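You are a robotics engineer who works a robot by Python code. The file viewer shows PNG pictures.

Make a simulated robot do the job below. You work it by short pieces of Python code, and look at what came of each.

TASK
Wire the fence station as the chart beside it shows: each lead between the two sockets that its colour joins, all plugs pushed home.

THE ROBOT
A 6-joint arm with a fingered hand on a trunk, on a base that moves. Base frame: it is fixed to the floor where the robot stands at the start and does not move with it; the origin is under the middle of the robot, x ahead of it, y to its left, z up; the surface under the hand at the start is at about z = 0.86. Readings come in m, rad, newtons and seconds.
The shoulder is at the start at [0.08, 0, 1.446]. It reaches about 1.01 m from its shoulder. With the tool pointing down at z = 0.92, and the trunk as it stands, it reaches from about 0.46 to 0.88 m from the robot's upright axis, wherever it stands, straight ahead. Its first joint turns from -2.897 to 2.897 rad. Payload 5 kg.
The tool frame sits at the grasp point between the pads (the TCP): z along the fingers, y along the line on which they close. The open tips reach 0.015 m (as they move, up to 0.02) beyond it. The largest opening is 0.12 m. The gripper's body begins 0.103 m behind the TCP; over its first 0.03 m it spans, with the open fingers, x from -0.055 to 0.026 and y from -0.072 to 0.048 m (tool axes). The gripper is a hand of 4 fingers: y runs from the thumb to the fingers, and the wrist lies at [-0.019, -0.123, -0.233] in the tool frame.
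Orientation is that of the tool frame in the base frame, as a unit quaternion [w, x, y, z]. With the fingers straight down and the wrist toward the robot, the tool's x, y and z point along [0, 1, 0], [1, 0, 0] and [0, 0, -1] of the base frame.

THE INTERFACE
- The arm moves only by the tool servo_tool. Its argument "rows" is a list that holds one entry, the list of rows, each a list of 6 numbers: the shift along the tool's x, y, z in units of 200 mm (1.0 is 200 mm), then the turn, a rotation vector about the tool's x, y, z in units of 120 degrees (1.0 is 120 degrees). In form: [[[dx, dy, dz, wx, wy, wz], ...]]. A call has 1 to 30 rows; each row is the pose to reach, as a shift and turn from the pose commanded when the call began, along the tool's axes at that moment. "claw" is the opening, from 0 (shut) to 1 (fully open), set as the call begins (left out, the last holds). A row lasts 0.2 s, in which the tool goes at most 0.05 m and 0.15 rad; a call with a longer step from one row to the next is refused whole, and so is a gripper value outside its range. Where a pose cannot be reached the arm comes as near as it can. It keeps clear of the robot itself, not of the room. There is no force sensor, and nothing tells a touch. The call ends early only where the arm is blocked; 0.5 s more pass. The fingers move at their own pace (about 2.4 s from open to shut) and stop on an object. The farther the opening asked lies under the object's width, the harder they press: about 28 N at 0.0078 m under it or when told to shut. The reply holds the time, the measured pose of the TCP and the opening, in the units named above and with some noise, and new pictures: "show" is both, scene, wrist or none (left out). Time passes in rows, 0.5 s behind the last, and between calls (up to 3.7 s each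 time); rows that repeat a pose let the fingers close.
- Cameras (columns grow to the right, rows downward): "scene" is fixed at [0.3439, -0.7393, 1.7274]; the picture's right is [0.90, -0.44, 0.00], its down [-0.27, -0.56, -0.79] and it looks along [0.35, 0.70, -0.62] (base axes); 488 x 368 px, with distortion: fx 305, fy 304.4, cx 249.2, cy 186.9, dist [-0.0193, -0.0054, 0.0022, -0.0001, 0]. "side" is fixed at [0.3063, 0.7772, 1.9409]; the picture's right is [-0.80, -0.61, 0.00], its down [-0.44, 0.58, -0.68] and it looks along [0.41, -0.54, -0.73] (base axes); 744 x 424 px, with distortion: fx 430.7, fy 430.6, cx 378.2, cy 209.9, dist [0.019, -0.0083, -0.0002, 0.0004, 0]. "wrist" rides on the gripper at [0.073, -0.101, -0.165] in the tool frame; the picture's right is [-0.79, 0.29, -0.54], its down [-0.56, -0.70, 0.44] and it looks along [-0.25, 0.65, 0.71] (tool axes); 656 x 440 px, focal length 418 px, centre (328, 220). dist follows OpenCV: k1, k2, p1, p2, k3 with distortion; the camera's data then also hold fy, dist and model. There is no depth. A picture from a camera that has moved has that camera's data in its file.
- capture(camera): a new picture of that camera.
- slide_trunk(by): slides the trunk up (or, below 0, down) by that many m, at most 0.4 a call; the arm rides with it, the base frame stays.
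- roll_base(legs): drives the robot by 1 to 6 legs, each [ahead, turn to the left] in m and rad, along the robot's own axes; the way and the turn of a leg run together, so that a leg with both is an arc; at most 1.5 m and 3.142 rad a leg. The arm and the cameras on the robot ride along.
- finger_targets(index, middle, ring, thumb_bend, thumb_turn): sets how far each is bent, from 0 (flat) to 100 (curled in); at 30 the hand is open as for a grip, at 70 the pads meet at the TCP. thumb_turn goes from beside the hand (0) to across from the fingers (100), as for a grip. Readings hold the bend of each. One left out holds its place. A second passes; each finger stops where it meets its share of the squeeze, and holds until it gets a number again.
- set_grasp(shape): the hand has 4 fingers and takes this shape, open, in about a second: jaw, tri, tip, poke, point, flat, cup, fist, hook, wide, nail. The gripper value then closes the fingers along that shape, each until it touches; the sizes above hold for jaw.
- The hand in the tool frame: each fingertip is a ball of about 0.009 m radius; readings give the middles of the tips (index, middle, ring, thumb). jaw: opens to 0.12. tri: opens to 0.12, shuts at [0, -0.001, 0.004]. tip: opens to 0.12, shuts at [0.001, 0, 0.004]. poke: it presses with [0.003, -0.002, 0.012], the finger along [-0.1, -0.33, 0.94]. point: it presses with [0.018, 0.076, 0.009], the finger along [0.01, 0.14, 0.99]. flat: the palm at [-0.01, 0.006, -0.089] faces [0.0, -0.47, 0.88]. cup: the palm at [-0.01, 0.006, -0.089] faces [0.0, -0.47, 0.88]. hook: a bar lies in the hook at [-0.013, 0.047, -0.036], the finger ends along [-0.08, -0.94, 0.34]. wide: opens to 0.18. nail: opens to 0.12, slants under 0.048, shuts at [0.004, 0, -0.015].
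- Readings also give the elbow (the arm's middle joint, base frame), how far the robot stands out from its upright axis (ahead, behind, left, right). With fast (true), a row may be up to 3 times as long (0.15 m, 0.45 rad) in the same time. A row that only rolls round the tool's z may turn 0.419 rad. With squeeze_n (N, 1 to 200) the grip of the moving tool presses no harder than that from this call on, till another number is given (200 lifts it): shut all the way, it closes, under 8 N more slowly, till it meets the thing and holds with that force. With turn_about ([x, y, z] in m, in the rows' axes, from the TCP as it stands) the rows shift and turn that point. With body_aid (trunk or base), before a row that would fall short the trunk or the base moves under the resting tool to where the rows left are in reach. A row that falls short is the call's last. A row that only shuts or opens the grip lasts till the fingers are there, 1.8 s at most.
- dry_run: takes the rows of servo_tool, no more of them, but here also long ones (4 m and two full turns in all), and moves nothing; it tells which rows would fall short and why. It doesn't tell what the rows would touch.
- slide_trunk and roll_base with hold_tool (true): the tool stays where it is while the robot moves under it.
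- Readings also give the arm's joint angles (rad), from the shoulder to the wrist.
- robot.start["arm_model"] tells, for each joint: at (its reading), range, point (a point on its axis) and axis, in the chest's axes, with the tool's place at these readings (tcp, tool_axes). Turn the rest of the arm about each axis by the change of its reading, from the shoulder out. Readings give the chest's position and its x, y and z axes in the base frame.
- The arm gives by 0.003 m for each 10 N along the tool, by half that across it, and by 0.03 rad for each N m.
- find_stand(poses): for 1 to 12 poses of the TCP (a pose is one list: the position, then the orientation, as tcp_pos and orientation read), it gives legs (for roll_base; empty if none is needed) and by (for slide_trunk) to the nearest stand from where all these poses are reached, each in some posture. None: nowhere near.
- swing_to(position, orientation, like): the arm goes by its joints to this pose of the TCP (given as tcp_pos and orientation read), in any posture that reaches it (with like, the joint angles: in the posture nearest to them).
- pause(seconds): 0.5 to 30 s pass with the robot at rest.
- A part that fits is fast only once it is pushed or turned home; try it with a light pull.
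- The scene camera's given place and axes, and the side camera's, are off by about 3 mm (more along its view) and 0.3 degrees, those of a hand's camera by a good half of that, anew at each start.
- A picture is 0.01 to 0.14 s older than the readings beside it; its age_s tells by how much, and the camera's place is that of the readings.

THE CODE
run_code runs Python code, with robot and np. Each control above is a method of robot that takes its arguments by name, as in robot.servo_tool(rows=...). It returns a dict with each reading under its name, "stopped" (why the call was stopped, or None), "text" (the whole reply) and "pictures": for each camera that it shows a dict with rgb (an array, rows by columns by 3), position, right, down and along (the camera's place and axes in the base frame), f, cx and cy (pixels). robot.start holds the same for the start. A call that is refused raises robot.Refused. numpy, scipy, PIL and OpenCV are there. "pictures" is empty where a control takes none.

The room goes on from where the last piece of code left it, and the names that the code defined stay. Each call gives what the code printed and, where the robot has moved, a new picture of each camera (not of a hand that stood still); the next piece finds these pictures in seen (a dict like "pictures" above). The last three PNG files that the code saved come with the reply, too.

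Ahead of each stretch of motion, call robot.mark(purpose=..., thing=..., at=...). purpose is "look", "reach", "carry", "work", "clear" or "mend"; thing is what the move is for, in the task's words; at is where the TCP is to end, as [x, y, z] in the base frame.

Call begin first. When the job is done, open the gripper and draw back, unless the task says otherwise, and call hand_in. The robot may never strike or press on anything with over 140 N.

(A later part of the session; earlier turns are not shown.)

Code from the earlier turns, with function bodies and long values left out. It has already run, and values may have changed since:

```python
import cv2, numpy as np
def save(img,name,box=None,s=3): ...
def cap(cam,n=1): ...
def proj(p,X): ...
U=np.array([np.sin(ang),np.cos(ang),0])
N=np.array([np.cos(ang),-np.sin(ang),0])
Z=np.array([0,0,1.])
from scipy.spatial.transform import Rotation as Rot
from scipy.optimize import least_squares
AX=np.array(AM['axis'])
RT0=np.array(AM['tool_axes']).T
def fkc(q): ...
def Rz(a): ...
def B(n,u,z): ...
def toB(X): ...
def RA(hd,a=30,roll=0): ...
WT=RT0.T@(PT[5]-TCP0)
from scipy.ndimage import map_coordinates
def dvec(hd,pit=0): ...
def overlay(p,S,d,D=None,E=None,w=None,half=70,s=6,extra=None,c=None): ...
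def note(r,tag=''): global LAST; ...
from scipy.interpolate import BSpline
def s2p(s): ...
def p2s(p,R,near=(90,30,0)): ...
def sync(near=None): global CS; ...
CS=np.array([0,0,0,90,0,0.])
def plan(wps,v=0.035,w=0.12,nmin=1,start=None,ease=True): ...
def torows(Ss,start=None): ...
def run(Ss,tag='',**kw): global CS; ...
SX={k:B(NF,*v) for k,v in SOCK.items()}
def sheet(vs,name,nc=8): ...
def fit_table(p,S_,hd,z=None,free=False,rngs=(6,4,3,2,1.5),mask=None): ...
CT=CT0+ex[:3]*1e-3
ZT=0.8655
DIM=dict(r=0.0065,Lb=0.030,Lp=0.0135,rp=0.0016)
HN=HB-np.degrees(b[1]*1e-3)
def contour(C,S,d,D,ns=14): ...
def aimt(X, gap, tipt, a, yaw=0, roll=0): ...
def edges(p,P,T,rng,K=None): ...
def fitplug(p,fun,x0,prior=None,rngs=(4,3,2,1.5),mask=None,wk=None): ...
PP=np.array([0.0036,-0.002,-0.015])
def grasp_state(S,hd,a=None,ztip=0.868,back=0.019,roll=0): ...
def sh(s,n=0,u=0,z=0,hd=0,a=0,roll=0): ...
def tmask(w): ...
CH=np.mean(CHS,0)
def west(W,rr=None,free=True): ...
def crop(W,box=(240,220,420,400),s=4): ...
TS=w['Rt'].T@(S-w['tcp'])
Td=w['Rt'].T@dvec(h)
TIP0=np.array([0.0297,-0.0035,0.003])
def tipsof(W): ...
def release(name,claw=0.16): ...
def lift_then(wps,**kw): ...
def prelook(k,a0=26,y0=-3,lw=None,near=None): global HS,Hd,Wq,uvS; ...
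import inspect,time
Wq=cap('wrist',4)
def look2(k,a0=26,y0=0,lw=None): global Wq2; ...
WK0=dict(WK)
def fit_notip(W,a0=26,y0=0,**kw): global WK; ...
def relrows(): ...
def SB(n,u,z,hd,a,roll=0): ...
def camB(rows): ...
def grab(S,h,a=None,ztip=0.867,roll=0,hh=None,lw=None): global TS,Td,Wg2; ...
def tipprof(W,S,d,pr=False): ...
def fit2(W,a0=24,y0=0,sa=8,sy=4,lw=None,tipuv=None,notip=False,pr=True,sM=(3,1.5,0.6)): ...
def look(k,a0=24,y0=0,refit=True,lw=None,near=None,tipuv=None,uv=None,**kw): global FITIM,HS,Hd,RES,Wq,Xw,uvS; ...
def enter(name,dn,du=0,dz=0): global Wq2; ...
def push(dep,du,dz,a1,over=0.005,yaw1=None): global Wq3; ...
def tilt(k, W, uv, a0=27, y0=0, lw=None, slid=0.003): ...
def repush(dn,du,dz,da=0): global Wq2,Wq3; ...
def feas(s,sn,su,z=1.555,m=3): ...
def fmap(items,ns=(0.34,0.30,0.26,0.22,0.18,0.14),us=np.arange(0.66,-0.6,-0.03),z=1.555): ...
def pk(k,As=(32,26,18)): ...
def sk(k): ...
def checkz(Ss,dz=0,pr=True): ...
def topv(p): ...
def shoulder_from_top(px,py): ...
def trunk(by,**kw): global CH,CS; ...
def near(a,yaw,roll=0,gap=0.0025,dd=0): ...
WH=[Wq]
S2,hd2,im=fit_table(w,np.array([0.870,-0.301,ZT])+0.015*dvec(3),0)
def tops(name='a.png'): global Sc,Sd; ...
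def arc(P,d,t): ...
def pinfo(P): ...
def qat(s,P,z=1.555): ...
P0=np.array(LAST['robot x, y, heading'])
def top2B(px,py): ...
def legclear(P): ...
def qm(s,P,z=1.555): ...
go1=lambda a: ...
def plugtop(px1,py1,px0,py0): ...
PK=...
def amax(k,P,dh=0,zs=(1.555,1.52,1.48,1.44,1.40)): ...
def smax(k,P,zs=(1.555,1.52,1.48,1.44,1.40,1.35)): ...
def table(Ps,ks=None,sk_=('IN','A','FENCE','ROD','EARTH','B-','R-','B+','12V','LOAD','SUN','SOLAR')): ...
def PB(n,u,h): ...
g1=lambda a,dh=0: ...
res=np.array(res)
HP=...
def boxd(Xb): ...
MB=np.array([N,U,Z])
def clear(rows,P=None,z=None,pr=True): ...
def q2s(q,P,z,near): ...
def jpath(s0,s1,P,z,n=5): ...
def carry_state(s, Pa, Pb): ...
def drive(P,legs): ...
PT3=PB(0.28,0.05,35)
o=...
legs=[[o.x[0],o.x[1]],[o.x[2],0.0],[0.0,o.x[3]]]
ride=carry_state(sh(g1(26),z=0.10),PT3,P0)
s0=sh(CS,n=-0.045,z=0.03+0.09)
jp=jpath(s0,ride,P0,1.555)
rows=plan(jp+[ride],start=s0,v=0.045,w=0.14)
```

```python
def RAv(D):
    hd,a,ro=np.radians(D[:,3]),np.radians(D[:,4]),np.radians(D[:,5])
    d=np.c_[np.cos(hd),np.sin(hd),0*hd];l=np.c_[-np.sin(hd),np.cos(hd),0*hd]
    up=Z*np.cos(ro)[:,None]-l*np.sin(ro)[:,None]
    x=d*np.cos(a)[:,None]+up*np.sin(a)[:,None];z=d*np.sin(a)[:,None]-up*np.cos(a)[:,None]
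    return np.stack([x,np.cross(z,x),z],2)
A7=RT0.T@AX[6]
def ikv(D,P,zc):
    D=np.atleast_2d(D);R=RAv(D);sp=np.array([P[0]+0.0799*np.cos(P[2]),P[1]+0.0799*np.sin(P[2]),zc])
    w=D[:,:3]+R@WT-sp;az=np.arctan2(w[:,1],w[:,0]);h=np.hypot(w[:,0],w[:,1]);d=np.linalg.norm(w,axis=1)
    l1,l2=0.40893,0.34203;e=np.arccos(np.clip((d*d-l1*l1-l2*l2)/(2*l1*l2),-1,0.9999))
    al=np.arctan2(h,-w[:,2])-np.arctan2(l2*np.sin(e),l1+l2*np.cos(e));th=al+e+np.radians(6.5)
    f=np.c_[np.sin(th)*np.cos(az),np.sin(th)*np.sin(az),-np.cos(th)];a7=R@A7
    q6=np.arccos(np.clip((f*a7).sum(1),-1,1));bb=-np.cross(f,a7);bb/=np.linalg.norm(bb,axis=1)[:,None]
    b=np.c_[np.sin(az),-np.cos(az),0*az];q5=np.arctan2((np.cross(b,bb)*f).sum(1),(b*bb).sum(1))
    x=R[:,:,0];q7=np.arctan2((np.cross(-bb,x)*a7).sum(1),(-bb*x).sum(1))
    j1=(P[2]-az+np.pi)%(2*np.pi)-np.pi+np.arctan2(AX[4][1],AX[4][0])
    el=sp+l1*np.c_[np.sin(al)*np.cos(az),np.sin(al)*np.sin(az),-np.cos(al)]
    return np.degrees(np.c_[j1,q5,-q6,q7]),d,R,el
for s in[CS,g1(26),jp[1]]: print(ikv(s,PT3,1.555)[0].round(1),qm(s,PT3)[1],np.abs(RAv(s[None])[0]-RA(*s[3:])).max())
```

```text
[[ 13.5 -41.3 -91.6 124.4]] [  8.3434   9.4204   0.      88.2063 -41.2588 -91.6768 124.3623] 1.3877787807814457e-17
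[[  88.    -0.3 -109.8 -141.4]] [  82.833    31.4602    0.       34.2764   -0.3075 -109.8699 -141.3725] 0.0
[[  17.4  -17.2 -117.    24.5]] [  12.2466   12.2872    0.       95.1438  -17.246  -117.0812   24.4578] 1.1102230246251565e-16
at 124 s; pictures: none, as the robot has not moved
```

```python
_ikv=ikv
def ikv(D,P,zc):
    q,d,R,el=_ikv(D,P,zc);q[:,0]-=np.degrees(np.arctan2(AX[4][1],AX[4][0]));return q,d,R,el
SC=np.array([0.04,0.04,0.04,7.5,7.5,7.5])
def optpath(s0,s1,P=None,zc=None,zfly=0.93,k0=1.0,k1=1.0,K=4,pre=(),post=(),q6max=111.5,wroll=0.03,wa=0.02,nmax=None,init=None,amin=5,extra=None,j1max=117):
    P=np.array(LAST['robot x, y, heading']) if P is None else P;zc=LAST['chest position'][2] if zc is None else zc
    a_=np.array(pre[-1] if len(pre) else s0);b_=np.array(post[0] if len(post) else s1)
    X0=np.array([a_+(b_-a_)*f for f in np.linspace(0,1,K+2)[1:-1]]) if init is None else np.array(init);K=len(X0)
    if init is None: X0[:,2]=np.maximum(X0[:,2],zfly)
    n=K+2+len(pre)+len(post);t=np.r_[[0]*2,np.linspace(0,1,n-1),[1]*2]
    Bm=BSpline(t,np.eye(n),2)(np.linspace(0,1,48))
    def wp(x): return np.vstack([s0,*pre,x.reshape(K,6)*SC,*post,s1])
    def res(x):
        Wp=wp(x);D=Bm@Wp;q,d,R,el=ikv(D,P,zc);rl=lambda v:np.maximum(v,0)
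        st=np.diff(Wp[len(pre):n-len(post)],axis=0)/SC
        ds=np.linalg.norm(D[:,:2]-s0[:2],axis=1);de=np.linalg.norm(D[:,:2]-s1[:2],axis=1)
        zmin=np.minimum(zfly,np.minimum(s0[2]+k0*ds,s1[2]+k1*de))
        hp_=(D[:,None,:3]+np.einsum('nij,kj->nki',R,HP))@MB.T;c=(D[:,:3]+R@CT)@MB.T
        far=np.minimum(np.minimum(ds,de)/0.03,1)
        r=[st.ravel()*0.5,np.diff(st,axis=0).ravel()*0.3,rl(-q[:,2]-q6max)*1.5,rl(np.abs(q[:,3])-168)*1.5,rl(np.abs(q[:,0])-j1max),rl(d-0.744)*800,rl(zmin-D[:,2])*500,
           rl(0.02*far-boxd(hp_).min(1))*300,rl(0.035*far-boxd(c))*300,rl(0.90-hp_[:,:8,2].min(1))*100*far,D[:,5]*wroll,(D[:,4]-26)*wa,rl(amin-D[:,4])*0.3]
        if nmax is not None: r.append(rl(D[:,:3]@N-nmax)*200*np.minimum(np.minimum(ds,de)/0.08,1)**2)
        if extra is not None: r.append(extra(D,R))
        return np.concatenate(r)
    o=least_squares(res,(X0/SC).ravel(),max_nfev=60)
    return list(wp(o.x)[1:])
def show(rows,step=3):
    for s in list(rows[::step])+[rows[-1]]: print('   ',toB(s[:3]).round(3),s[3:].round()-[round(HN),0,0])
pre1=sh(g1(28),z=0.016);print(qm(pre1,PT3))
wps=optpath(carry_state(s0,P0,PT3),pre1,PT3,1.555,zfly=0.93,k1=1.5)
rows=plan(wps,start=carry_state(s0,P0,PT3),v=0.045,w=0.14);clear(rows,PT3,1.555);show(rows)
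```

```text
(np.float64(1.0165220052656991), array([  82.2449,   30.4473,    0.    ,   38.3852,   -1.212 , -113.9835, -140.126 ]))
rows 31 joint margin 1.0(row 30) hand 233 cam 239 wrist 225 | over table hand 41 cam 188 q [  79.   -5.    0.   28.  -30. -114. -140.] [112.  36.   0. 118.  45. -69.  84.]
    [ 0.659 -0.33   1.076] [-35.  27.   4.]
    [ 0.648 -0.314  1.053] [-11.  27.   3.]
    [ 0.636 -0.298  1.03 ] [12. 27.  1.]
    [ 0.624 -0.281  1.005] [35. 27.  1.]
    [ 0.61  -0.264  0.977] [59. 27.  0.]
    [ 0.595 -0.246  0.948] [82. 27. -0.]
    [ 0.581 -0.23   0.916] [106.  28.  -1.]
    [ 0.57  -0.218  0.887] [129.  29.  -2.]
    [ 0.565 -0.213  0.873] [153.  29.  -2.]
    [ 0.563 -0.211  0.868] [176.  29.  -1.]
    [ 0.563 -0.21   0.868] [193.  28.   0.]
    [ 0.563 -0.21   0.868] [193.  28.   0.]
at 124 s; pictures: none, as the robot has not moved
```

```python
src=inspect.getsource(optpath).replace("zmin=np.minimum(zfly,np.minimum(s0[2]+k0*ds,s1[2]+k1*de))","zmin=np.minimum(zfly,np.minimum(s0[2]+k0*ds+kh*np.abs(D[:,3]-s0[3]),s1[2]+k1*de+kh*np.abs(D[:,3]-s1[3])))").replace("j1max=117","j1max=117,kh=0.0006")
exec(src);OPTSRC=src
for Pq in[PB(0.28,0.05,35),PB(0.275,0.055,35),PB(0.27,0.055,35)]:
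    print(pinfo(Pq),[(a,dh,round(qm(g1(a,dh),Pq)[0],1),round(qm(sh(g1(a,dh),z=0.016),Pq)[0],1)) for a in(30,28,26) for dh in(0,-6)])
PT3=PB(0.275,0.055,35)
pre1=sh(g1(28,-4),z=0.016)
sa_=carry_state(s0,P0,PT3)
wps=optpath(sa_,pre1,PT3,1.555,zfly=0.92,k1=0.6,K=5,q6max=112)
rows=plan(wps,start=sa_,v=0.045,w=0.14);clear(rows,PT3,1.555);show(rows,2)
```

```text
base n0.280 u0.050 sh n0.346 u0.096 hdrel 35 [(30, 0, np.float64(5.1), np.float64(2.2)), (30, -6, -99, np.float64(3.9)), (28, 0, np.float64(6.7), np.float64(1.0)), (28, -6, np.float64(6.8), np.float64(2.4)), (26, 0, np.float64(5.1), np.float64(0.2)), (26, -6, np.float64(6.8), np.float64(1.3))]
base n0.275 u0.055 sh n0.341 u0.101 hdrel 35 [(30, 0, -99, np.float64(4.3)), (30, -6, -99, np.float64(6.7)), (28, 0, np.float64(5.4), np.float64(2.7)), (28, -6, -99, np.float64(4.5)), (26, 0, np.float64(7.3), np.float64(1.6)), (26, -6, np.float64(7.2), np.float64(3.0))]
base n0.270 u0.055 sh n0.336 u0.101 hdrel 35 [(30, 0, -99, np.float64(5.6)), (30, -6, -99, np.float64(2.5)), (28, 0, np.float64(0.4), np.float64(3.7)), (28, -6, -99, np.float64(5.6)), (26, 0, np.float64(8.6), np.float64(2.4)), (26, -6, np.float64(3.4), np.float64(3.9))]
rows 30 joint margin 3.0(row 22) hand 216 cam 243 wrist 232 | over table hand 43 cam 189 q [  79.   -3.    0.   28.  -30. -112. -137.] [110.  38.   0. 118.  45. -70.  84.]
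    [ 0.654 -0.326  1.077] [-35.  27.   4.]
    [ 0.649 -0.319  1.063] [-19.  27.   3.]
    [ 0.643 -0.312  1.049] [-3. 27.  2.]
    [ 0.637 -0.304  1.034] [13. 27.  1.]
    [ 0.632 -0.297  1.02 ] [29. 27.  1.]
    [ 0.626 -0.29   1.006] [45. 27.  0.]
    [ 0.62  -0.283  0.992] [61. 27.  0.]
    [ 0.614 -0.275  0.978] [77. 27. -0.]
    [ 0.608 -0.268  0.964] [92. 27. -0.]
    [ 0.602 -0.26   0.95 ] [108.  28.  -0.]
    [ 0.595 -0.251  0.935] [124.  28.  -0.]
    [ 0.588 -0.242  0.921] [140.  28.  -0.]
    [ 0.58  -0.232  0.904] [156.  28.  -0.]
    [ 0.572 -0.222  0.887] [172.  28.  -0.]
    [ 0.565 -0.213  0.871] [186.  28.  -0.]
    [ 0.563 -0.211  0.868] [189.  28.   0.]
at 124 s; pictures: none, as the robot has not moved
```

```python
ride_new=rows[10].copy();ride=carry_state(ride_new,PT3,P0);print(toB(ride[:3]),ride[3:])
o=least_squares(lambda x:np.r_[drive(P0,[[x[0],x[1]],[x[2],0],[0,x[3]]])-PT3,x[0]+0.06],[-0.06,0.3,-0.13,-1])
legs=[[float(o.x[0]),float(o.x[1])],[float(o.x[2]),0.0],[0.0,float(o.x[3])]];print(legs)
for i in(1,2,3): Pi=drive(P0,legs[:i]);print(pinfo(Pi));clear([carry_state(ride,P0,Pi)],Pi,1.555)
rr=[sh(CS,n=-0.002),sh(CS,n=-0.008,z=0.002),sh(CS,n=-0.022,z=0.008)]
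robot.mark(purpose='clear',thing='blue plug in PONY',at=sh(rr[-1],z=0.09)[:3].tolist())
r=run(rr,'release',claw=0.15,squeeze_n=200)
Wr=cap('wrist',1)
r=trunk(0.09)
rows=plan([sh(CS,n=-0.06,hd=12),ride],v=0.045,w=0.14);clear(rows)
robot.mark(purpose='reach',thing='first orange plug',at=pre1[:3].tolist())
r=run(rows,'fly',claw=0.16)
save(Wr['rgb'],'q.png',(180,180,420,420),4)
```

```text
[0.776  0.1942 1.0064] [75.3494 26.6393  0.2276]
[[-0.06, 0.2703268402127696], [-0.1301404872661101, 0.0], [0.0, -0.9452755906371167]]
base n0.277 u0.185 sh n0.279 u0.265 hdrel 89
rows 1 joint margin 13.4(row 0) hand 45 cam 220 wrist 228 | over table hand 183 cam 328 q [109.   4.   0. 102.  37. -81. -16.] [109.   4.   0. 102.  37. -81. -16.]
base n0.275 u0.055 sh n0.276 u0.135 hdrel 89
rows 1 joint margin 13.4(row 0) hand 65 cam 225 wrist 276 | over table hand 183 cam 328 q [109.   4.   0. 102.  37. -81. -16.] [109.   4.   0. 102.  37. -81. -16.]
base n0.275 u0.055 sh n0.341 u0.101 hdrel 35
rows 1 joint margin 13.4(row 0) hand 274 cam 387 wrist 485 | over table hand 183 cam 328 q [109.   4.   0. 102.  37. -81. -16.] [109.   4.   0. 102.  37. -81. -16.]
release t 125.1 stop None tcpB [0.8457 0.1843 0.9669] open 0.0174 q [ 77.   7.   0. 108. -32. -88.  91.] chest [0.2878 0.2438 1.4634]
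   errB mm [-0.4  1.  -1.5] deg [ 0.02  0.18 -0.14] tips [[5.6, 17.2, -14.0], [2.8, -20.2, -16.0]]
trunk t 126.7 stop None tcpB [0.8456 0.1833 1.0562] open 0.0198 q [ 77.   7.   0. 108. -32. -88.  91.] chest [0.2882 0.244  1.5535]
None
sync-old [-0.5 -0.1 87.8] [-0.16 -0.18  0.01]
rows 12 joint margin 13.4(row 11) hand 54 cam 81 wrist 194 | over table hand 183 cam 328 q [ 79.  -4.   0. 102. -30. -86. -16.] [109.   4.   0. 118.  37. -70.  86.]
fly t 129.3 stop None tcpB [0.7766 0.1938 1.0083] open 0.0198 q [109.   4.   0. 102.  37. -82. -17.] chest [0.2882 0.2439 1.5535]
   errB mm [ 0.5 -0.5  1.9] deg [0.19 0.01 0.27] tips [[4.5, 19.3, -14.6], [2.1, -19.1, -16.1]]
at 129 s; pictures: scene, wrist, side, q.png
```

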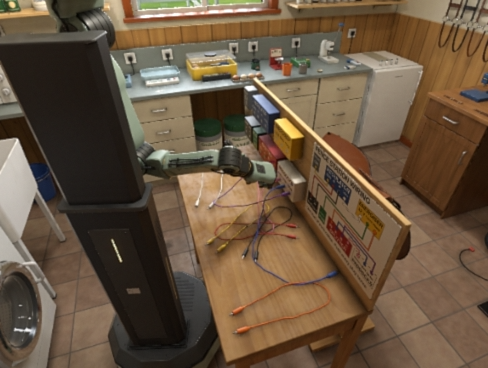

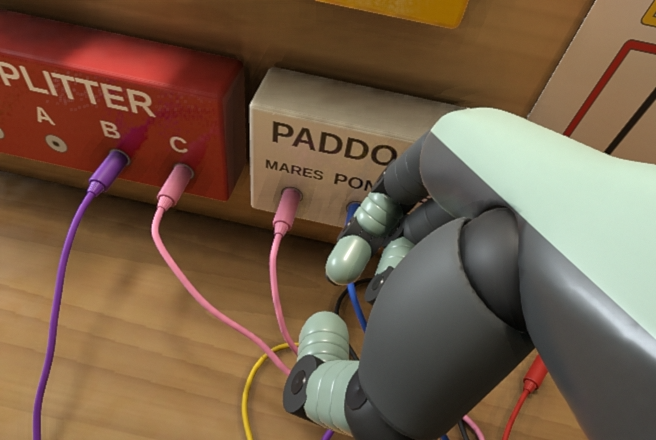

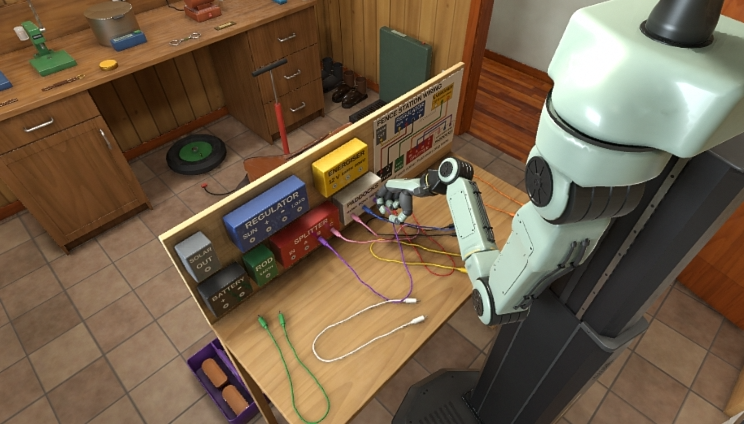

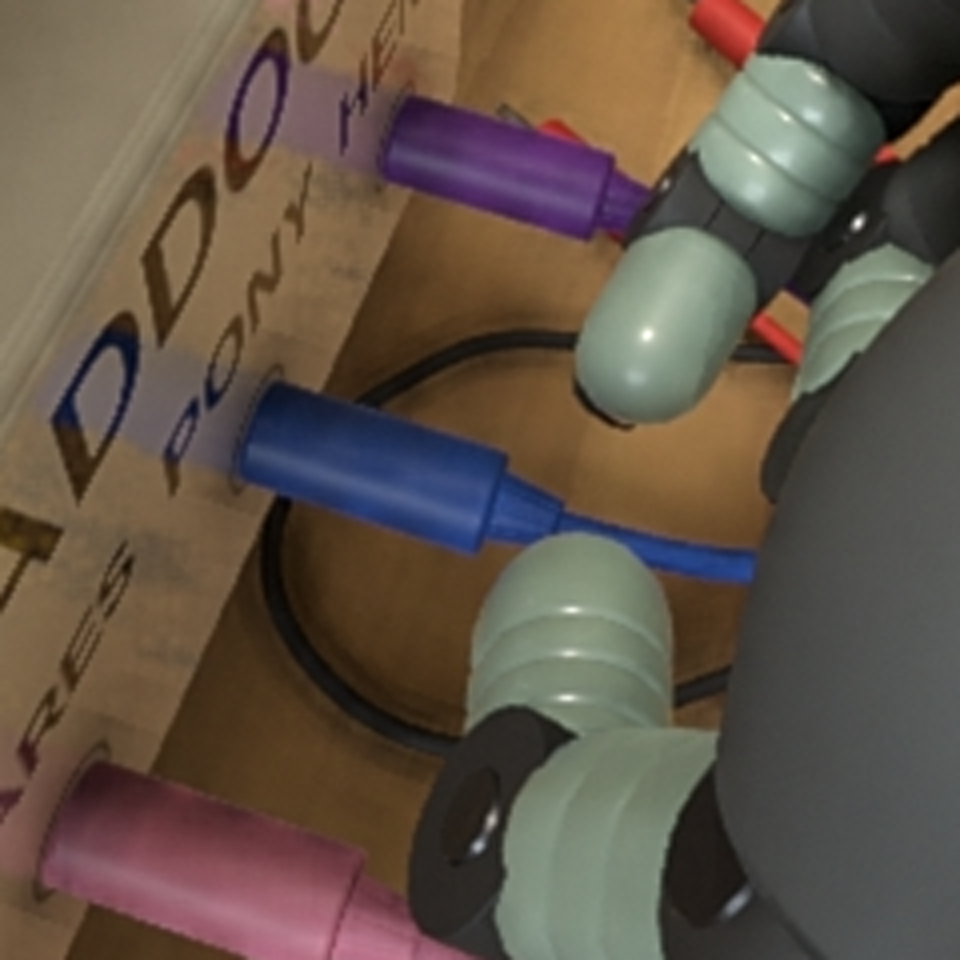

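```python
def roll(legs,**kw):
    global CS,CH
    Pa=np.array(LAST['robot x, y, heading']);old=CS.copy()
    r=robot.roll_base(legs=legs,**kw);note(r,'base');print(r['stopped'],r['text'][:200] if r['stopped'] else '')
    Pb=np.array(r['robot x, y, heading']);print(pinfo(Pb),'wanted',pinfo(drive(Pa,legs)),'leg %.3f'%legclear(Pb))
    exp=old if kw.get('hold_tool') else carry_state(old,Pa,Pb);sync(exp[3:]);print('sync-exp',(toB(CS[:3]-exp[:3])*1e3).round(1),(CS[3:]-exp[3:]).round(2))
    CH=np.array(r['chest position']);return r
r=roll(legs)
P1=np.array(LAST['robot x, y, heading'])
print([(a,dh,round(qm(g1(a,dh),P1)[0],1),round(qm(sh(g1(a,dh),z=0.016),P1)[0],1)) for a in(30,28,26) for dh in(0,-4)])
cap('wrist');Wg=cap('wrist',3);w=west(Wg);print(proj(w,PK['or1'][0]))
S1,hd1,im=fit_table(w,PK['or1'][0],PK['or1'][1]);sheet([im],'q.png')
```

```text
base t 134.3 stop None tcpB [ 0.6289 -0.2869  1.0067] open 0.0198 q [109.   4.   0. 102.  38. -82. -17.] chest [0.2752 0.0551 1.5532]
None 
base n0.273 u0.056 sh n0.339 u0.102 hdrel 36 wanted base n0.275 u0.055 sh n0.341 u0.101 hdrel 35 leg 0.415
sync-exp [-0.1 -2.1  0.3] [-0.06  0.29 -0.05]
[(30, 0, -99, np.float64(5.2)), (30, -4, -99, np.float64(6.0)), (28, 0, np.float64(2.0), np.float64(3.4)), (28, -4, -99, np.float64(4.7)), (26, 0, np.float64(8.2), np.float64(2.2)), (26, -4, np.float64(6.3), np.float64(3.2))]
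[[249.5619 592.7147]]
plug S [ 0.516  -0.2839  0.8655] hd 181.1 [ 6.5 30.  13.5] e 3.25
at 134 s; pictures: scene, wrist, side, q.png
```

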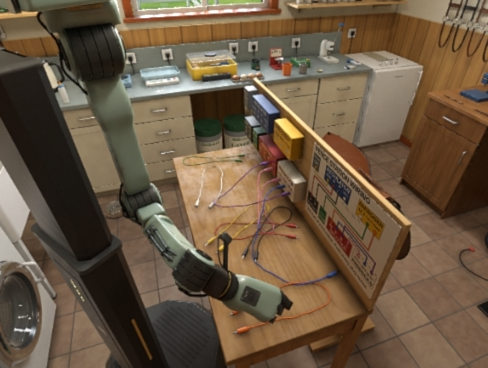

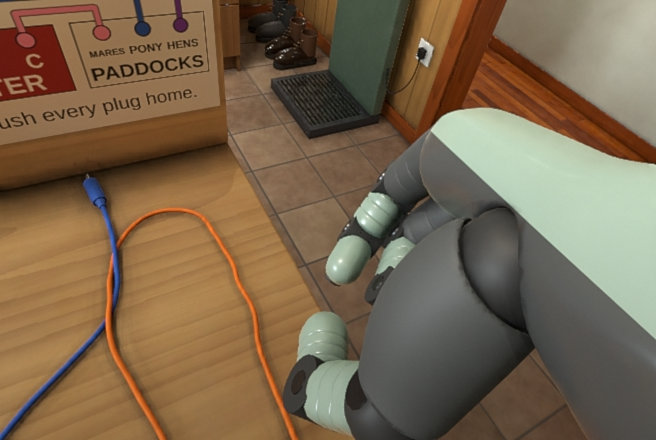

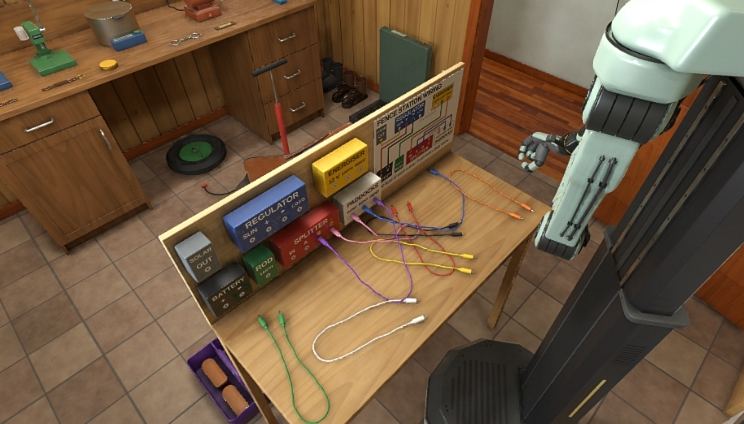

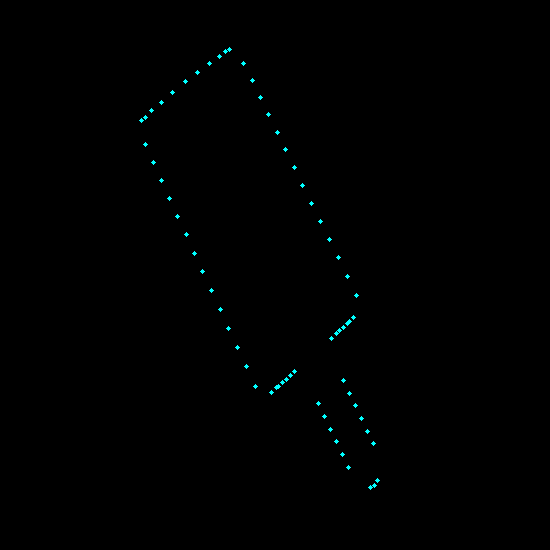

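```python
pre1=sh(g1(27,-2),z=0.017)
wps=optpath(CS,pre1,zfly=0.92,k1=0.6,K=5,q6max=112)
rows=plan(wps,v=0.045,w=0.14);clear(rows);show(rows,4)
r=run(rows,'fly')
cap('wrist');Wg=cap('wrist',3);w=west(Wg);S1,hd1,im=fit_table(w,PK['or1'][0],PK['or1'][1],mask=tmask(w),rngs=(8,6,4,3,2,1.5));sheet([im],'q.png')
print(toB(S1-PK['or1'][0])*1e3,PK['or1'][1])
```

```text
rows 20 joint margin 2.4(row 19) hand 211 cam 348 wrist 232 | over table hand 45 cam 190 q [  84.    6.    0.   28.    0. -113. -139.] [110.  39.   0.  99.  45. -84. -21.]
    [ 0.627 -0.285  1.003] [50. 27.  0.]
    [ 0.617 -0.274  0.975] [81. 27.  0.]
    [ 0.606 -0.261  0.948] [112.  27.  -0.]
    [ 0.592 -0.243  0.923] [143.  28.  -0.]
    [ 0.574 -0.222  0.888] [174.  28.  -0.]
    [ 0.563 -0.211  0.869] [191.  27.   0.]
fly t 138.8 stop None tcpB [ 0.5624 -0.2108  0.8696] open 0.0198 q [  84.   32.    0.   37.    0. -113. -140.] chest [0.2754 0.055  1.5531]
   errB mm [-1.   0.   0.6] deg [-0.03  0.18  0.11] tips [[4.5, 19.3, -14.6], [2.1, -19.1, -16.1]]
plug S [ 0.5142 -0.2812  0.8655] hd 178.5 [ 6.47 29.87 13.38] e 1.65
[-2.4851  2.6084  0.    ] 184.83508247873337
at 139 s; pictures: scene, wrist, side, q.png
```

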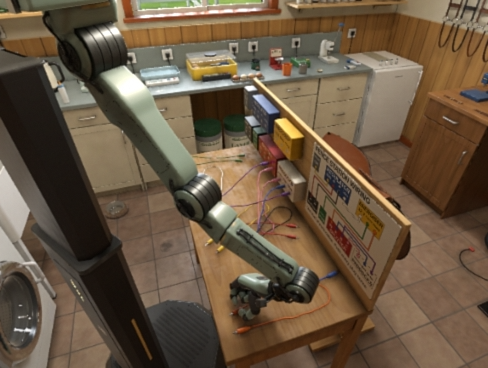

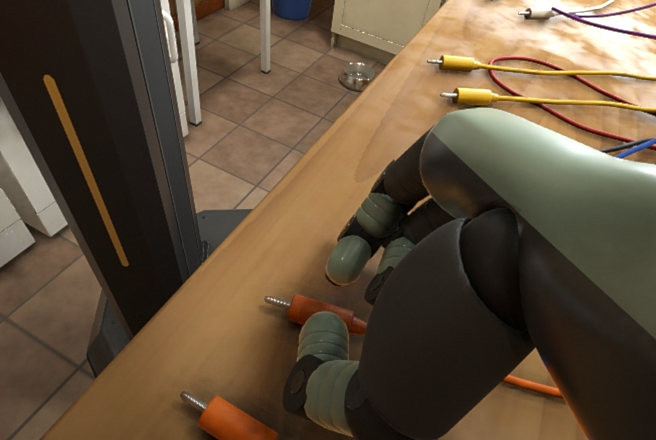

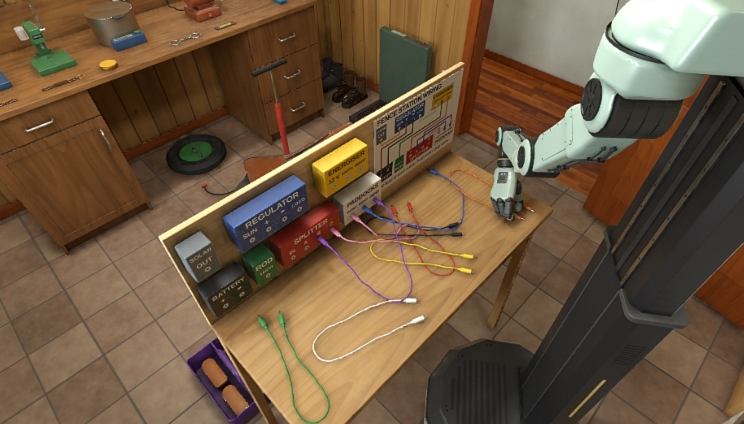

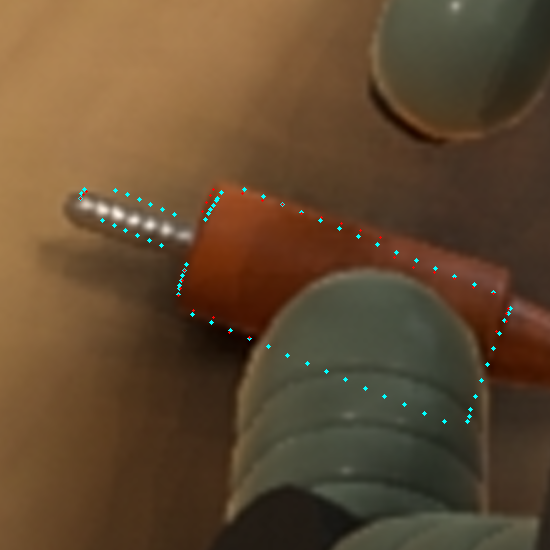

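```python
def fit_table2(W,S_,hd,lw=None,z=ZT,starts=None,usetip=True,mask=True):
    w=west(W)
    if lw is not None: w['lw']=lw
    m=tmask(w) if mask else None;S_=np.array(S_,float);S_[2]=z;wk=dict(WK0,tip=0,rear=0.25,rrim=0.3,rim=0);best=[]
    fun=lambda x:(S_+np.array([x[0],x[1],0])*1e-3,dvec(x[2]),DIM)
    for dl,dw,dh in starts or [(l,w_,h) for l in(-2,2) for w_ in(-2,0,2) for h in(-4,0,4)]:
        o=dl*dvec(hd)+dw*dvec(hd+90)
        x,E,w_,e=fitplug(w,fun,[o[0],o[1],hd+dh],rngs=(4,3,2,1.5),wk=wk,mask=m)
        S,d,D=fun(x);P,T,K=contour(w['position'],S,d,D);E,n_,st=edges(w,P,T,1.5,K)
        ww=np.array([wk[k] for k in K])*(m(P,K,S,d) if m else 1);rr_=((proj(w,P)-E)*n_).sum(1)
        best.append(((ww*np.minimum(st,40)*np.exp(-rr_**2/0.5)).sum(),x,E,w_))
    best.sort(key=lambda b:-b[0]);print([(round(b[0]),b[1].round(1).tolist()) for b in best[:4]])
    sc,x,E,w_=best[0];S,d,D=fun(x);print('plug',toB(S).round(4),'hd rel %.1f'%(x[2]-HN))
    return S,x[2],overlay(w,S,d,D,E,w_,half=55,s=5)
S1,hd1,im=fit_table2(Wg,S1,183);sheet([im],'q.png')
```

```text
[(647, [-0.5, -1.1, 187.7]), (647, [-0.5, -1.1, 187.7]), (647, [-0.5, -1.1, 187.7]), (647, [-0.5, -1.1, 187.6])]
plug [ 0.5457 -0.2142  0.8655] hd rel 195.2
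at 139 s; pictures: q.png
```

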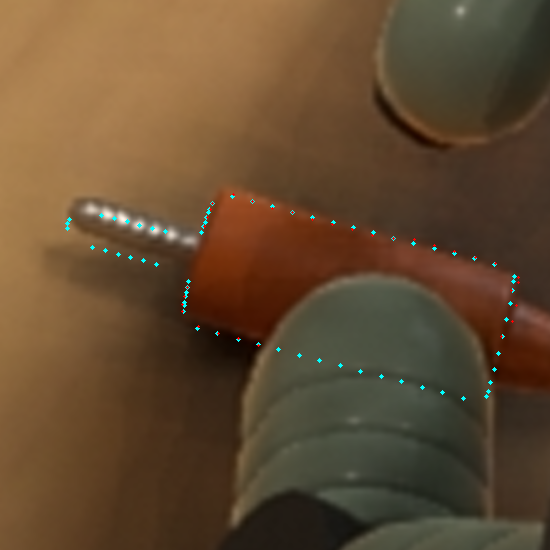

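```python
def pinline(p,S,d,rng=7):
    f=np.log(p['rgb'].astype(np.float32)+12);g=f[...,2]-f[...,0]
    u0=proj(p,S)[0];u1=proj(p,S+0.0135*d)[0];e=(u1-u0)/np.linalg.norm(u1-u0);t=np.array([-e[1],e[0]]);o=np.arange(-rng-3,rng+3.01,0.25);pts=[]
    for fr in(0.35,0.55,0.75):
        c=u0+(u1-u0)*fr;pr=0
        for k in(-2,-1,0,1,2):
            xy=c+k*e+o[:,None]*t;pr=pr+map_coordinates(g,[xy[:,1],xy[:,0]],order=1)/5
        i=np.argmax(pr*(np.abs(o)<=rng)-9*(np.abs(o)>rng));bg=np.percentile(pr,20);h=(pr[i]+bg)/2;a=b=i
        while a>0 and pr[a]>h:a-=1
        while b<len(o)-1 and pr[b]>h:b+=1
        pts.append(c+t*(o[a]+o[b])/2)
    return np.array(pts),t
def pinres(p,S,d,pts):
    u0,u1=proj(p,np.array([S,S+0.0135*d]));e=(u1-u0)/np.linalg.norm(u1-u0);r=((pts-u0)@np.array([-e[1],e[0]]))/0.15
    return np.sign(r)*np.sqrt(18*np.log1p(r*r/18))
def fit_table2(W,S_,hd,lw=None,z=ZT,mask=True,pin=True,w=None):
    w=west(W) if w is None else w
    if lw is not None: w['lw']=lw
    m=tmask(w) if mask else None;S_=np.array(S_,float);S_[2]=z;wk=dict(WK0,tip=0.3,rear=0.25,rrim=0.3,rim=0);best=[]
    fun=lambda x:(S_+np.array([x[0],x[1],0])*1e-3,dvec(x[2]),DIM)
    for dl,dw,dh in [(l,w_,h) for l in(-2.5,0,2.5) for w_ in(-2.5,0,2.5) for h in(-4,4)]:
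        o=dl*dvec(hd)+dw*dvec(hd+90);x=[o[0],o[1],hd+dh]
        for rn in((4,3),(2,1.5)):
            pts,_=pinline(w,*fun(x)[:2])
            x,E,w_,e=fitplug(w,fun,x,rngs=rn,wk=wk,mask=m,prior=(lambda x:pinres(w,*fun(x)[:2],pts)) if pin else None)
        S,d,D=fun(x);P,T,K=contour(w['position'],S,d,D);E,n_,st=edges(w,P,T,1.5,K)
        ww=np.array([wk[k] for k in K])*(m(P,K,S,d) if m else 1);rr_=((proj(w,P)-E)*n_).sum(1)
        best.append(((ww*np.minimum(st,40)*np.exp(-rr_**2/0.8)).sum()-(3*(pinres(w,S,d,pts)**2).sum() if pin else 0),x,E,w_))
    best.sort(key=lambda b:-b[0]);print([(round(b[0]),b[1].round(1).tolist()) for b in best[:1]+best[8:9]])
    sc,x,E,w_=best[0];S,d,D=fun(x);print('plug',toB(S).round(4),'hd rel %.1f'%(x[2]-HN))
    return S,x[2],overlay(w,S,d,D,E,w_,half=55,s=5)
S1,hd1,im=fit_table2(Wg,S1,184);sheet([im],'q.png')
for a in(26,27,28): g=grasp_state(S1,hd1,a=a,ztip=0.867);print(a,qm(g,P1),qm(sh(g,z=0.008),P1)[0])
```

```text
[(602, [-0.1, 1.6, 184.3]), (600, [-0.1, 1.6, 184.3])]
plug [ 0.5454 -0.2126  0.8655] hd rel 191.9
26 (np.float64(6.840212493098591), array([  83.6639,   33.4434,    0.    ,   30.5823,   -0.0044, -108.1598, -140.9754])) 3.8799476683806233
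27 (np.float64(7.81373465804991), array([  83.3717,   34.6194,    0.    ,   27.9252,   -0.4362, -107.1863, -140.2903])) 4.538997023471069
28 (np.float64(6.680967332369477), array([  83.0845,   36.0601,    0.    ,   24.681 ,   -0.8564, -105.8997, -139.5852])) 5.331870348747458
at 139 s; pictures: q.png
```

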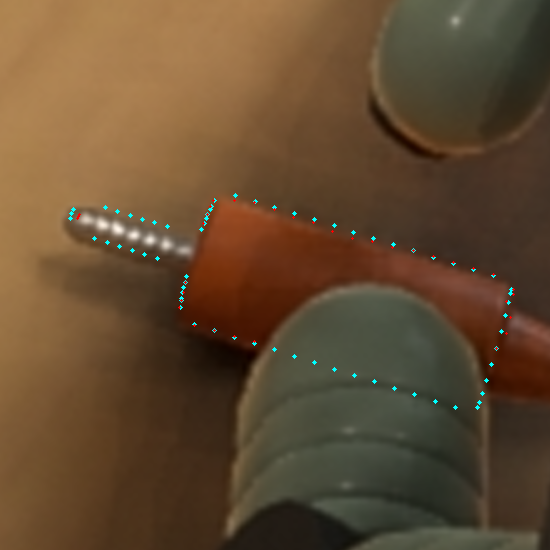

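```python
def grab(S,h,a=None,ztip=0.867,roll=0,hh=None,lw=None,back=0.019):
    global TS,Td,Wg2
    w0=west(Wg);off=w0['tcp']-CS[:3];off[2]=0
    hh=h if hh is None else hh
    X=S-off*0.6-dvec(h)*back
    gs=grasp_state(X+dvec(hh)*0.019,hh,a=a,ztip=ztip,roll=roll)
    rows=plan([gs],v=0.008);assert clear(rows)[:,0].min()>0.5
    r=run(rows,'down')
    Wg1=cap('wrist',1)
    r=run([CS.copy()],'close5',claw=0.0,squeeze_n=5);print(r['bend'])
    Wg2=cap('wrist',1);Wg2=cap('wrist',3)
    w=west(Wg2)
    S,h,im=fit_table2(Wg2,S,(h+hh)/2,lw=lw)
    TS=w['Rt'].T@(S-w['tcp']);Td=w['Rt'].T@dvec(h);print('S',TS*1e3,'M',(TS-0.018*Td)*1e3,np.degrees([np.arctan2(Td[2],Td[0]),np.arcsin(Td[1])]),'tcp z',w['tcp'][2],'PP z',(w['tcp']+w['Rt']@PP)[2])
    sheet([crop(Wg1,s=3),crop(Wg2,s=3),im],'g.png')
grab(S1,hd1,a=28)
```

```text
rows 4 joint margin 3.3(row 0) hand 239 cam 345 wrist 228 | over table hand 27 cam 173 q [  83.   33.    0.   25.   -1. -112. -140.] [  84.   36.    0.   34.    0. -106. -139.]
down t 139.8 stop None tcpB [ 0.5614 -0.2094  0.855 ] open 0.0198 q [  83.   34.    0.   29.   -1. -108. -140.] chest [0.275  0.0553 1.5533]
   errB mm [ 0.4 -1.   2.9] deg [-0.18 -0.13  0.08] tips [[4.5, 19.3, -14.6], [3.7, -19.1, -16.7]]
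close5 t 140.6 stop None tcpB [ 0.5617 -0.2095  0.8553] open 0.0109 q [  83.   34.    0.   29.   -1. -108. -140.] chest [0.275  0.0553 1.5532]
   errB mm [ 0.7 -1.1  3.2] deg [-0.29 -0.14  0.11] tips [[5.2, 12.7, -13.6], [4.0, -15.8, -16.8]]
[74.0, 93.0, 95.0, 48.0, 100.0]
[(684, [0.3, 0.8, 185.7]), (547, [0.4, 0.6, 184.0])]
plug [ 0.5456 -0.2118  0.8655] hd rel 193.3
S [18.945  -0.0588 -2.2142] M [  3.0514   0.3926 -10.6517] [27.9628 -1.437 ] tcp z 0.8546622386486955 PP z 0.869606179355381
at 141 s; pictures: scene, wrist, side, g.png
```

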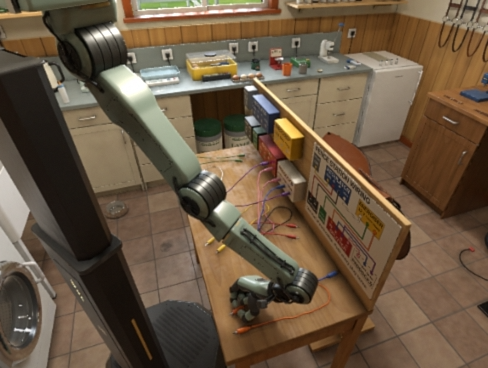

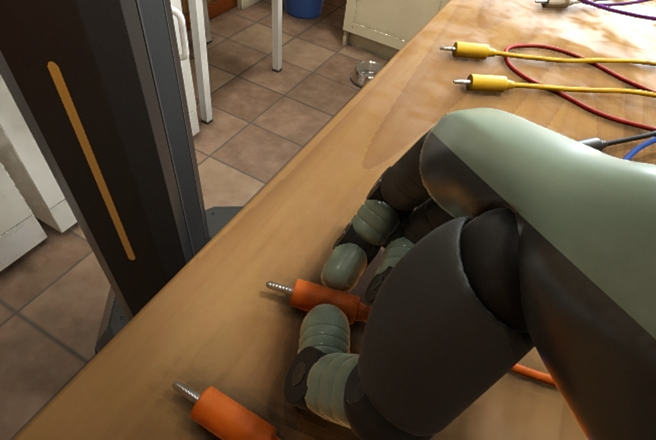

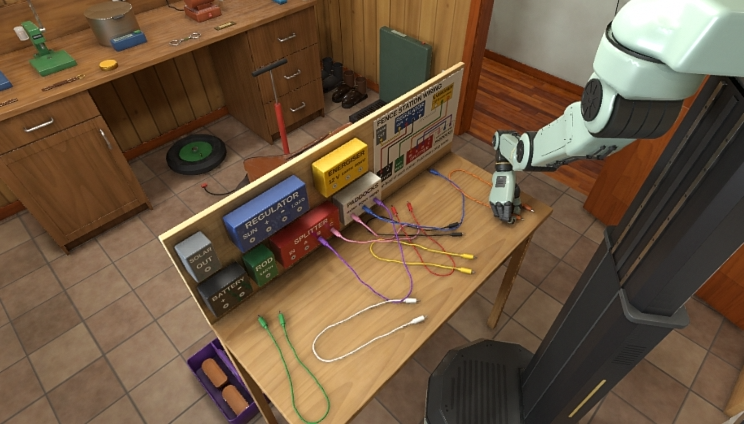

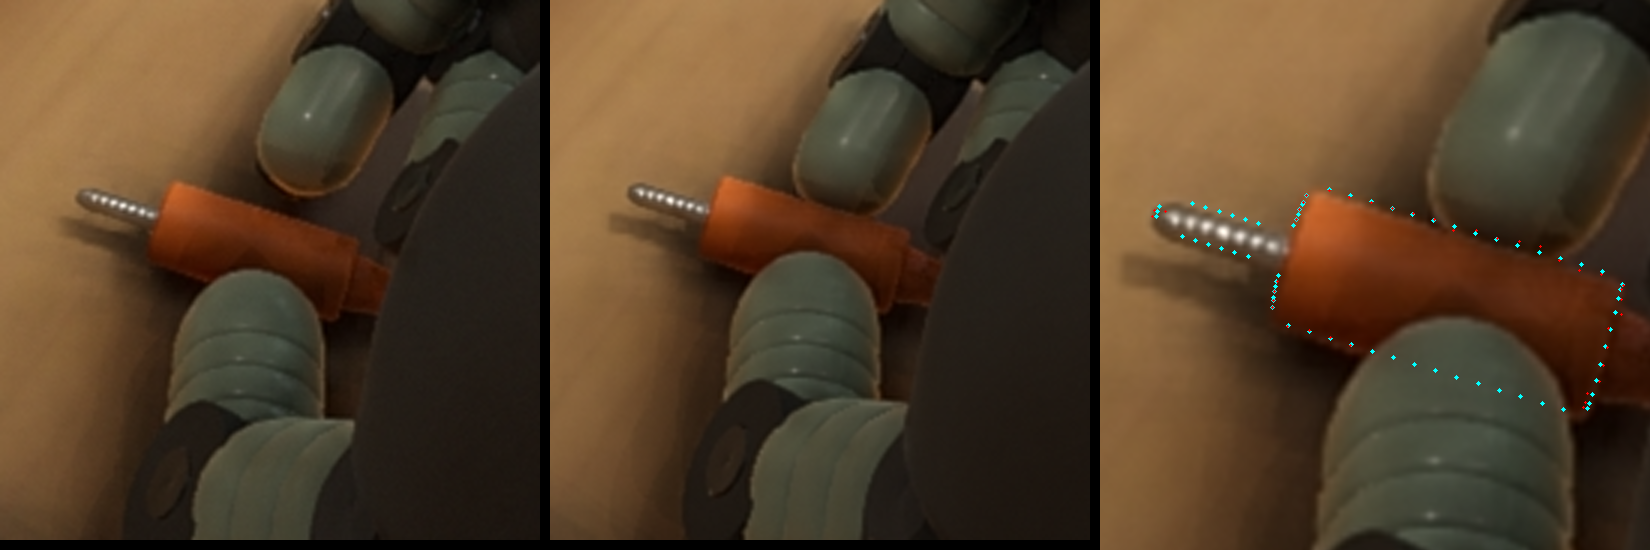

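```python
s1=aimt(SX['IN'],0.012,TIP0,25,0)
l1=sh(CS,z=0.002);l2=sh(CS,z=0.009)
post=[SB(0.79,0.10,1.025,HN+25,27),SB(0.795,0.33,1.03,HN+3,26),SB(0.80,0.455,1.01,HN,25),sh(s1,n=-0.018,z=0.006)]
def via(D,R):
    return np.maximum(0.72-D[:,:3]@N,0)*60*np.exp(-((D[:,:3]@U+0.08)/0.05)**2)
wps=optpath(l2,s1,zfly=0.99,k0=0.7,k1=0.5,K=4,post=post,q6max=112,kh=0.0004,extra=via)
rows=np.vstack([l1,l2,plan(wps,start=l2,v=0.035,w=0.13)]);out=clear(rows);show(rows,2);print(out[:,0].round())
```

```text
rows 38 joint margin 2.9(row 9) hand 33 cam 41 wrist 154 | over table hand 29 cam 175 q [ -17.  -14.    0.   27.  -47. -112. -140.] [ 89.  42.   0. 123.  47. -64. 151.]
    [ 0.561 -0.208  0.854] [192.  28.   0.]
    [ 0.571 -0.21   0.87 ] [188.  28.   0.]
    [ 0.609 -0.214  0.903] [174.  28.   1.]
    [ 0.646 -0.217  0.935] [159.  29.   2.]
    [ 0.68  -0.216  0.965] [145.  30.   2.]
    [ 0.709 -0.206  0.989] [130.  31.   1.]
    [ 0.73  -0.181  1.005] [116.  31.   0.]
    [ 0.744 -0.143  1.015] [101.  30.   0.]
    [ 0.755 -0.101  1.02 ] [87. 29. -0.]
    [ 0.764 -0.055  1.023] [72. 29. -0.]
    [ 0.772 -0.008  1.024] [58. 28. -0.]
    [0.78  0.041 1.025] [43. 28. -0.]
    [0.787 0.101 1.025] [29. 27. -0.]
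    [0.791 0.169 1.027] [19. 27. -0.]
    [0.793 0.238 1.028] [12. 26.  0.]
    [0.795 0.306 1.027] [ 7. 26.  0.]
    [0.797 0.374 1.023] [ 3. 26.  0.]
    [0.803 0.44  1.007] [ 1. 25.  0.]
    [0.836 0.454 0.964] [ 0. 25.  0.]
    [0.846 0.454 0.959] [ 0. 25.  0.]
[ 8.  5.  4.  4.  4.  4.  4.  3.  3.  3.  3.  4.  6.  9. 12. 17. 22. 28. 34. 40. 46. 50. 51. 48. 41. 33. 26. 20. 15. 10.  7.  5.  3.  3.  5. 11. 16.
 19.]
at 141 s; pictures: none, as the robot has not moved
```

```python
def dryok(rows):
    k=max(1,int(np.ceil(len(rows)/29)));sub=list(rows[::k])+[rows[-1]]
    r=robot.dry_run(rows=[torows(sub)]);ok='every row is in reach' in r['text']
    if not ok: print(k,r['text'][:900])
    return ok
if dryok(rows):
    robot.mark(purpose='carry',thing='orange plug to IN',at=s1[:3].tolist())
    r=run(rows,'carry',claw=0.0,squeeze_n=25)
    look('IN',a0=22,y0=-2);WH.append(Wq)
```

```text
2 would fall short: row 15 (row 15: joint 5 at its end (1 is at the shoulder); short by 0.038 m and 3.526 rad; another posture of the arm reaches the last pose; with body_aid the robot looks for a place from which the rows are in reach)
fingertips at the last pose, as now bent (base frame): [[0.893, 0.331, 0.974], [0.863, 0.352, 1.006], [0.841, 0.359, 1.006], [0.895, 0.36, 0.977]]
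at 141 s; pictures: scene, wrist, side
```

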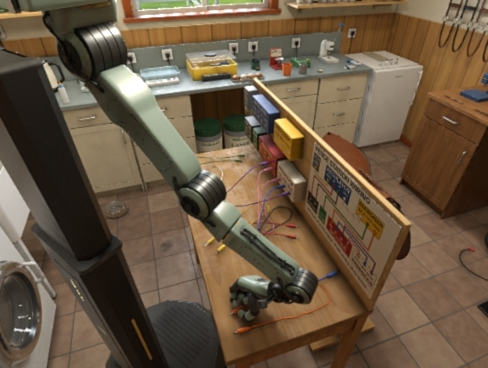

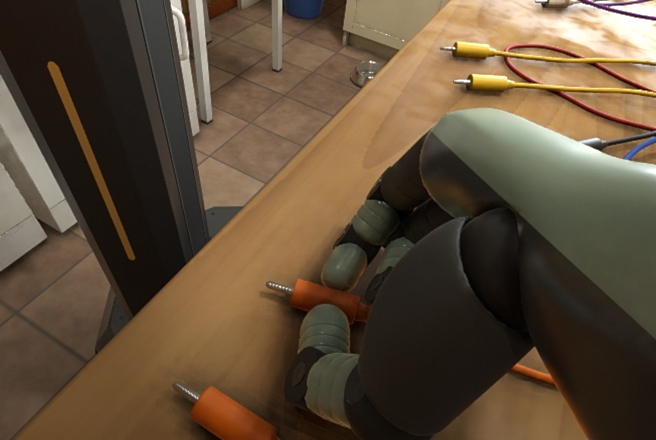

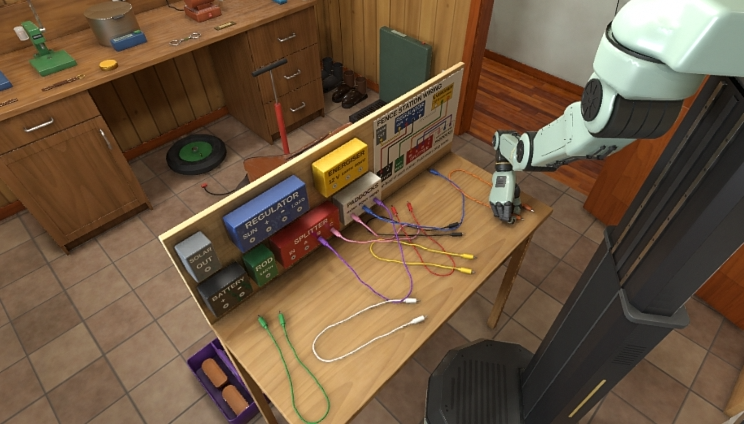

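```python
def torows(Ss,start=None):
    p0,R0=s2p(CS if start is None else start);rows=[];prev=np.zeros(3)
    for s in Ss:
        p,R=s2p(s);v=Rot.from_matrix(R0.T@R).as_rotvec();n=np.linalg.norm(v)
        if n>1.0:
            v2=v-2*np.pi*v/n
            if np.linalg.norm(v2-prev)<np.linalg.norm(v-prev): v=v2
        prev=v;rows.append([float(x) for x in np.r_[R0.T@(p-p0)/0.2,v/np.radians(120)]])
    return rows
def steps(rows):
    T=np.array([[0]*6]+torows(rows));d=np.diff(T,axis=0);return np.linalg.norm(d[:,:3],axis=1).max()*0.2,np.linalg.norm(d[:,3:],axis=1).max()*np.radians(120)
print(steps(rows))
if dryok(rows):
    robot.mark(purpose='carry',thing='orange plug to IN',at=s1[:3].tolist())
    r=run(rows,'carry',claw=0.0,squeeze_n=25)
    look('IN',a0=22,y0=-2);WH.append(Wq)
```

```text
(np.float64(0.03416541326001176), np.float64(0.12700098131791288))
carry t 147.3 stop None tcpB [0.7919 0.2712 1.0305] open 0.0046 q [  -6.    6.    0.  103.  -46. -105.  117.] chest [0.2749 0.0548 1.5532]
   errB mm [-1.9 -0.7  2.6] deg [ 0.06 -0.11 -0.01] tips [[5.7, 9.2, -15.2], [4.1, -13.8, -17.1]]
carry t 149.4 stop None tcpB [0.844  0.4542 0.9585] open 0.0034 q [-15.  39.   0.  40. -40. -96. 151.] chest [0.275  0.0556 1.5531]
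   errB mm [-2.3 -0.2 -0.7] deg [0.1  0.14 0.18] tips [[5.7, 9.2, -15.2], [3.5, -13.1, -17.5]]
hand: x [ 2.85  1.22  0.74 20.72 -0.84] S [20.9 -2.  -2.7] tip [33.5 -2.2  2.1] dist 197.2 e 1.18 tipuv [262.  280.9]
   IN [243.82 276.19] [ 0.  -5.3 -9.3] 0.041
sock in tool [41.  -2.2  7.4] dist 200.5 vs map [-2.2 -0.2 -0.5] act-cmd [-2.4  1.  -1.1]
socket-tip [ 9.1 -0.  -1.7]
plug in world: left 1.0 up 4.1
at 150 s; pictures: scene, wrist, side, q.png
```

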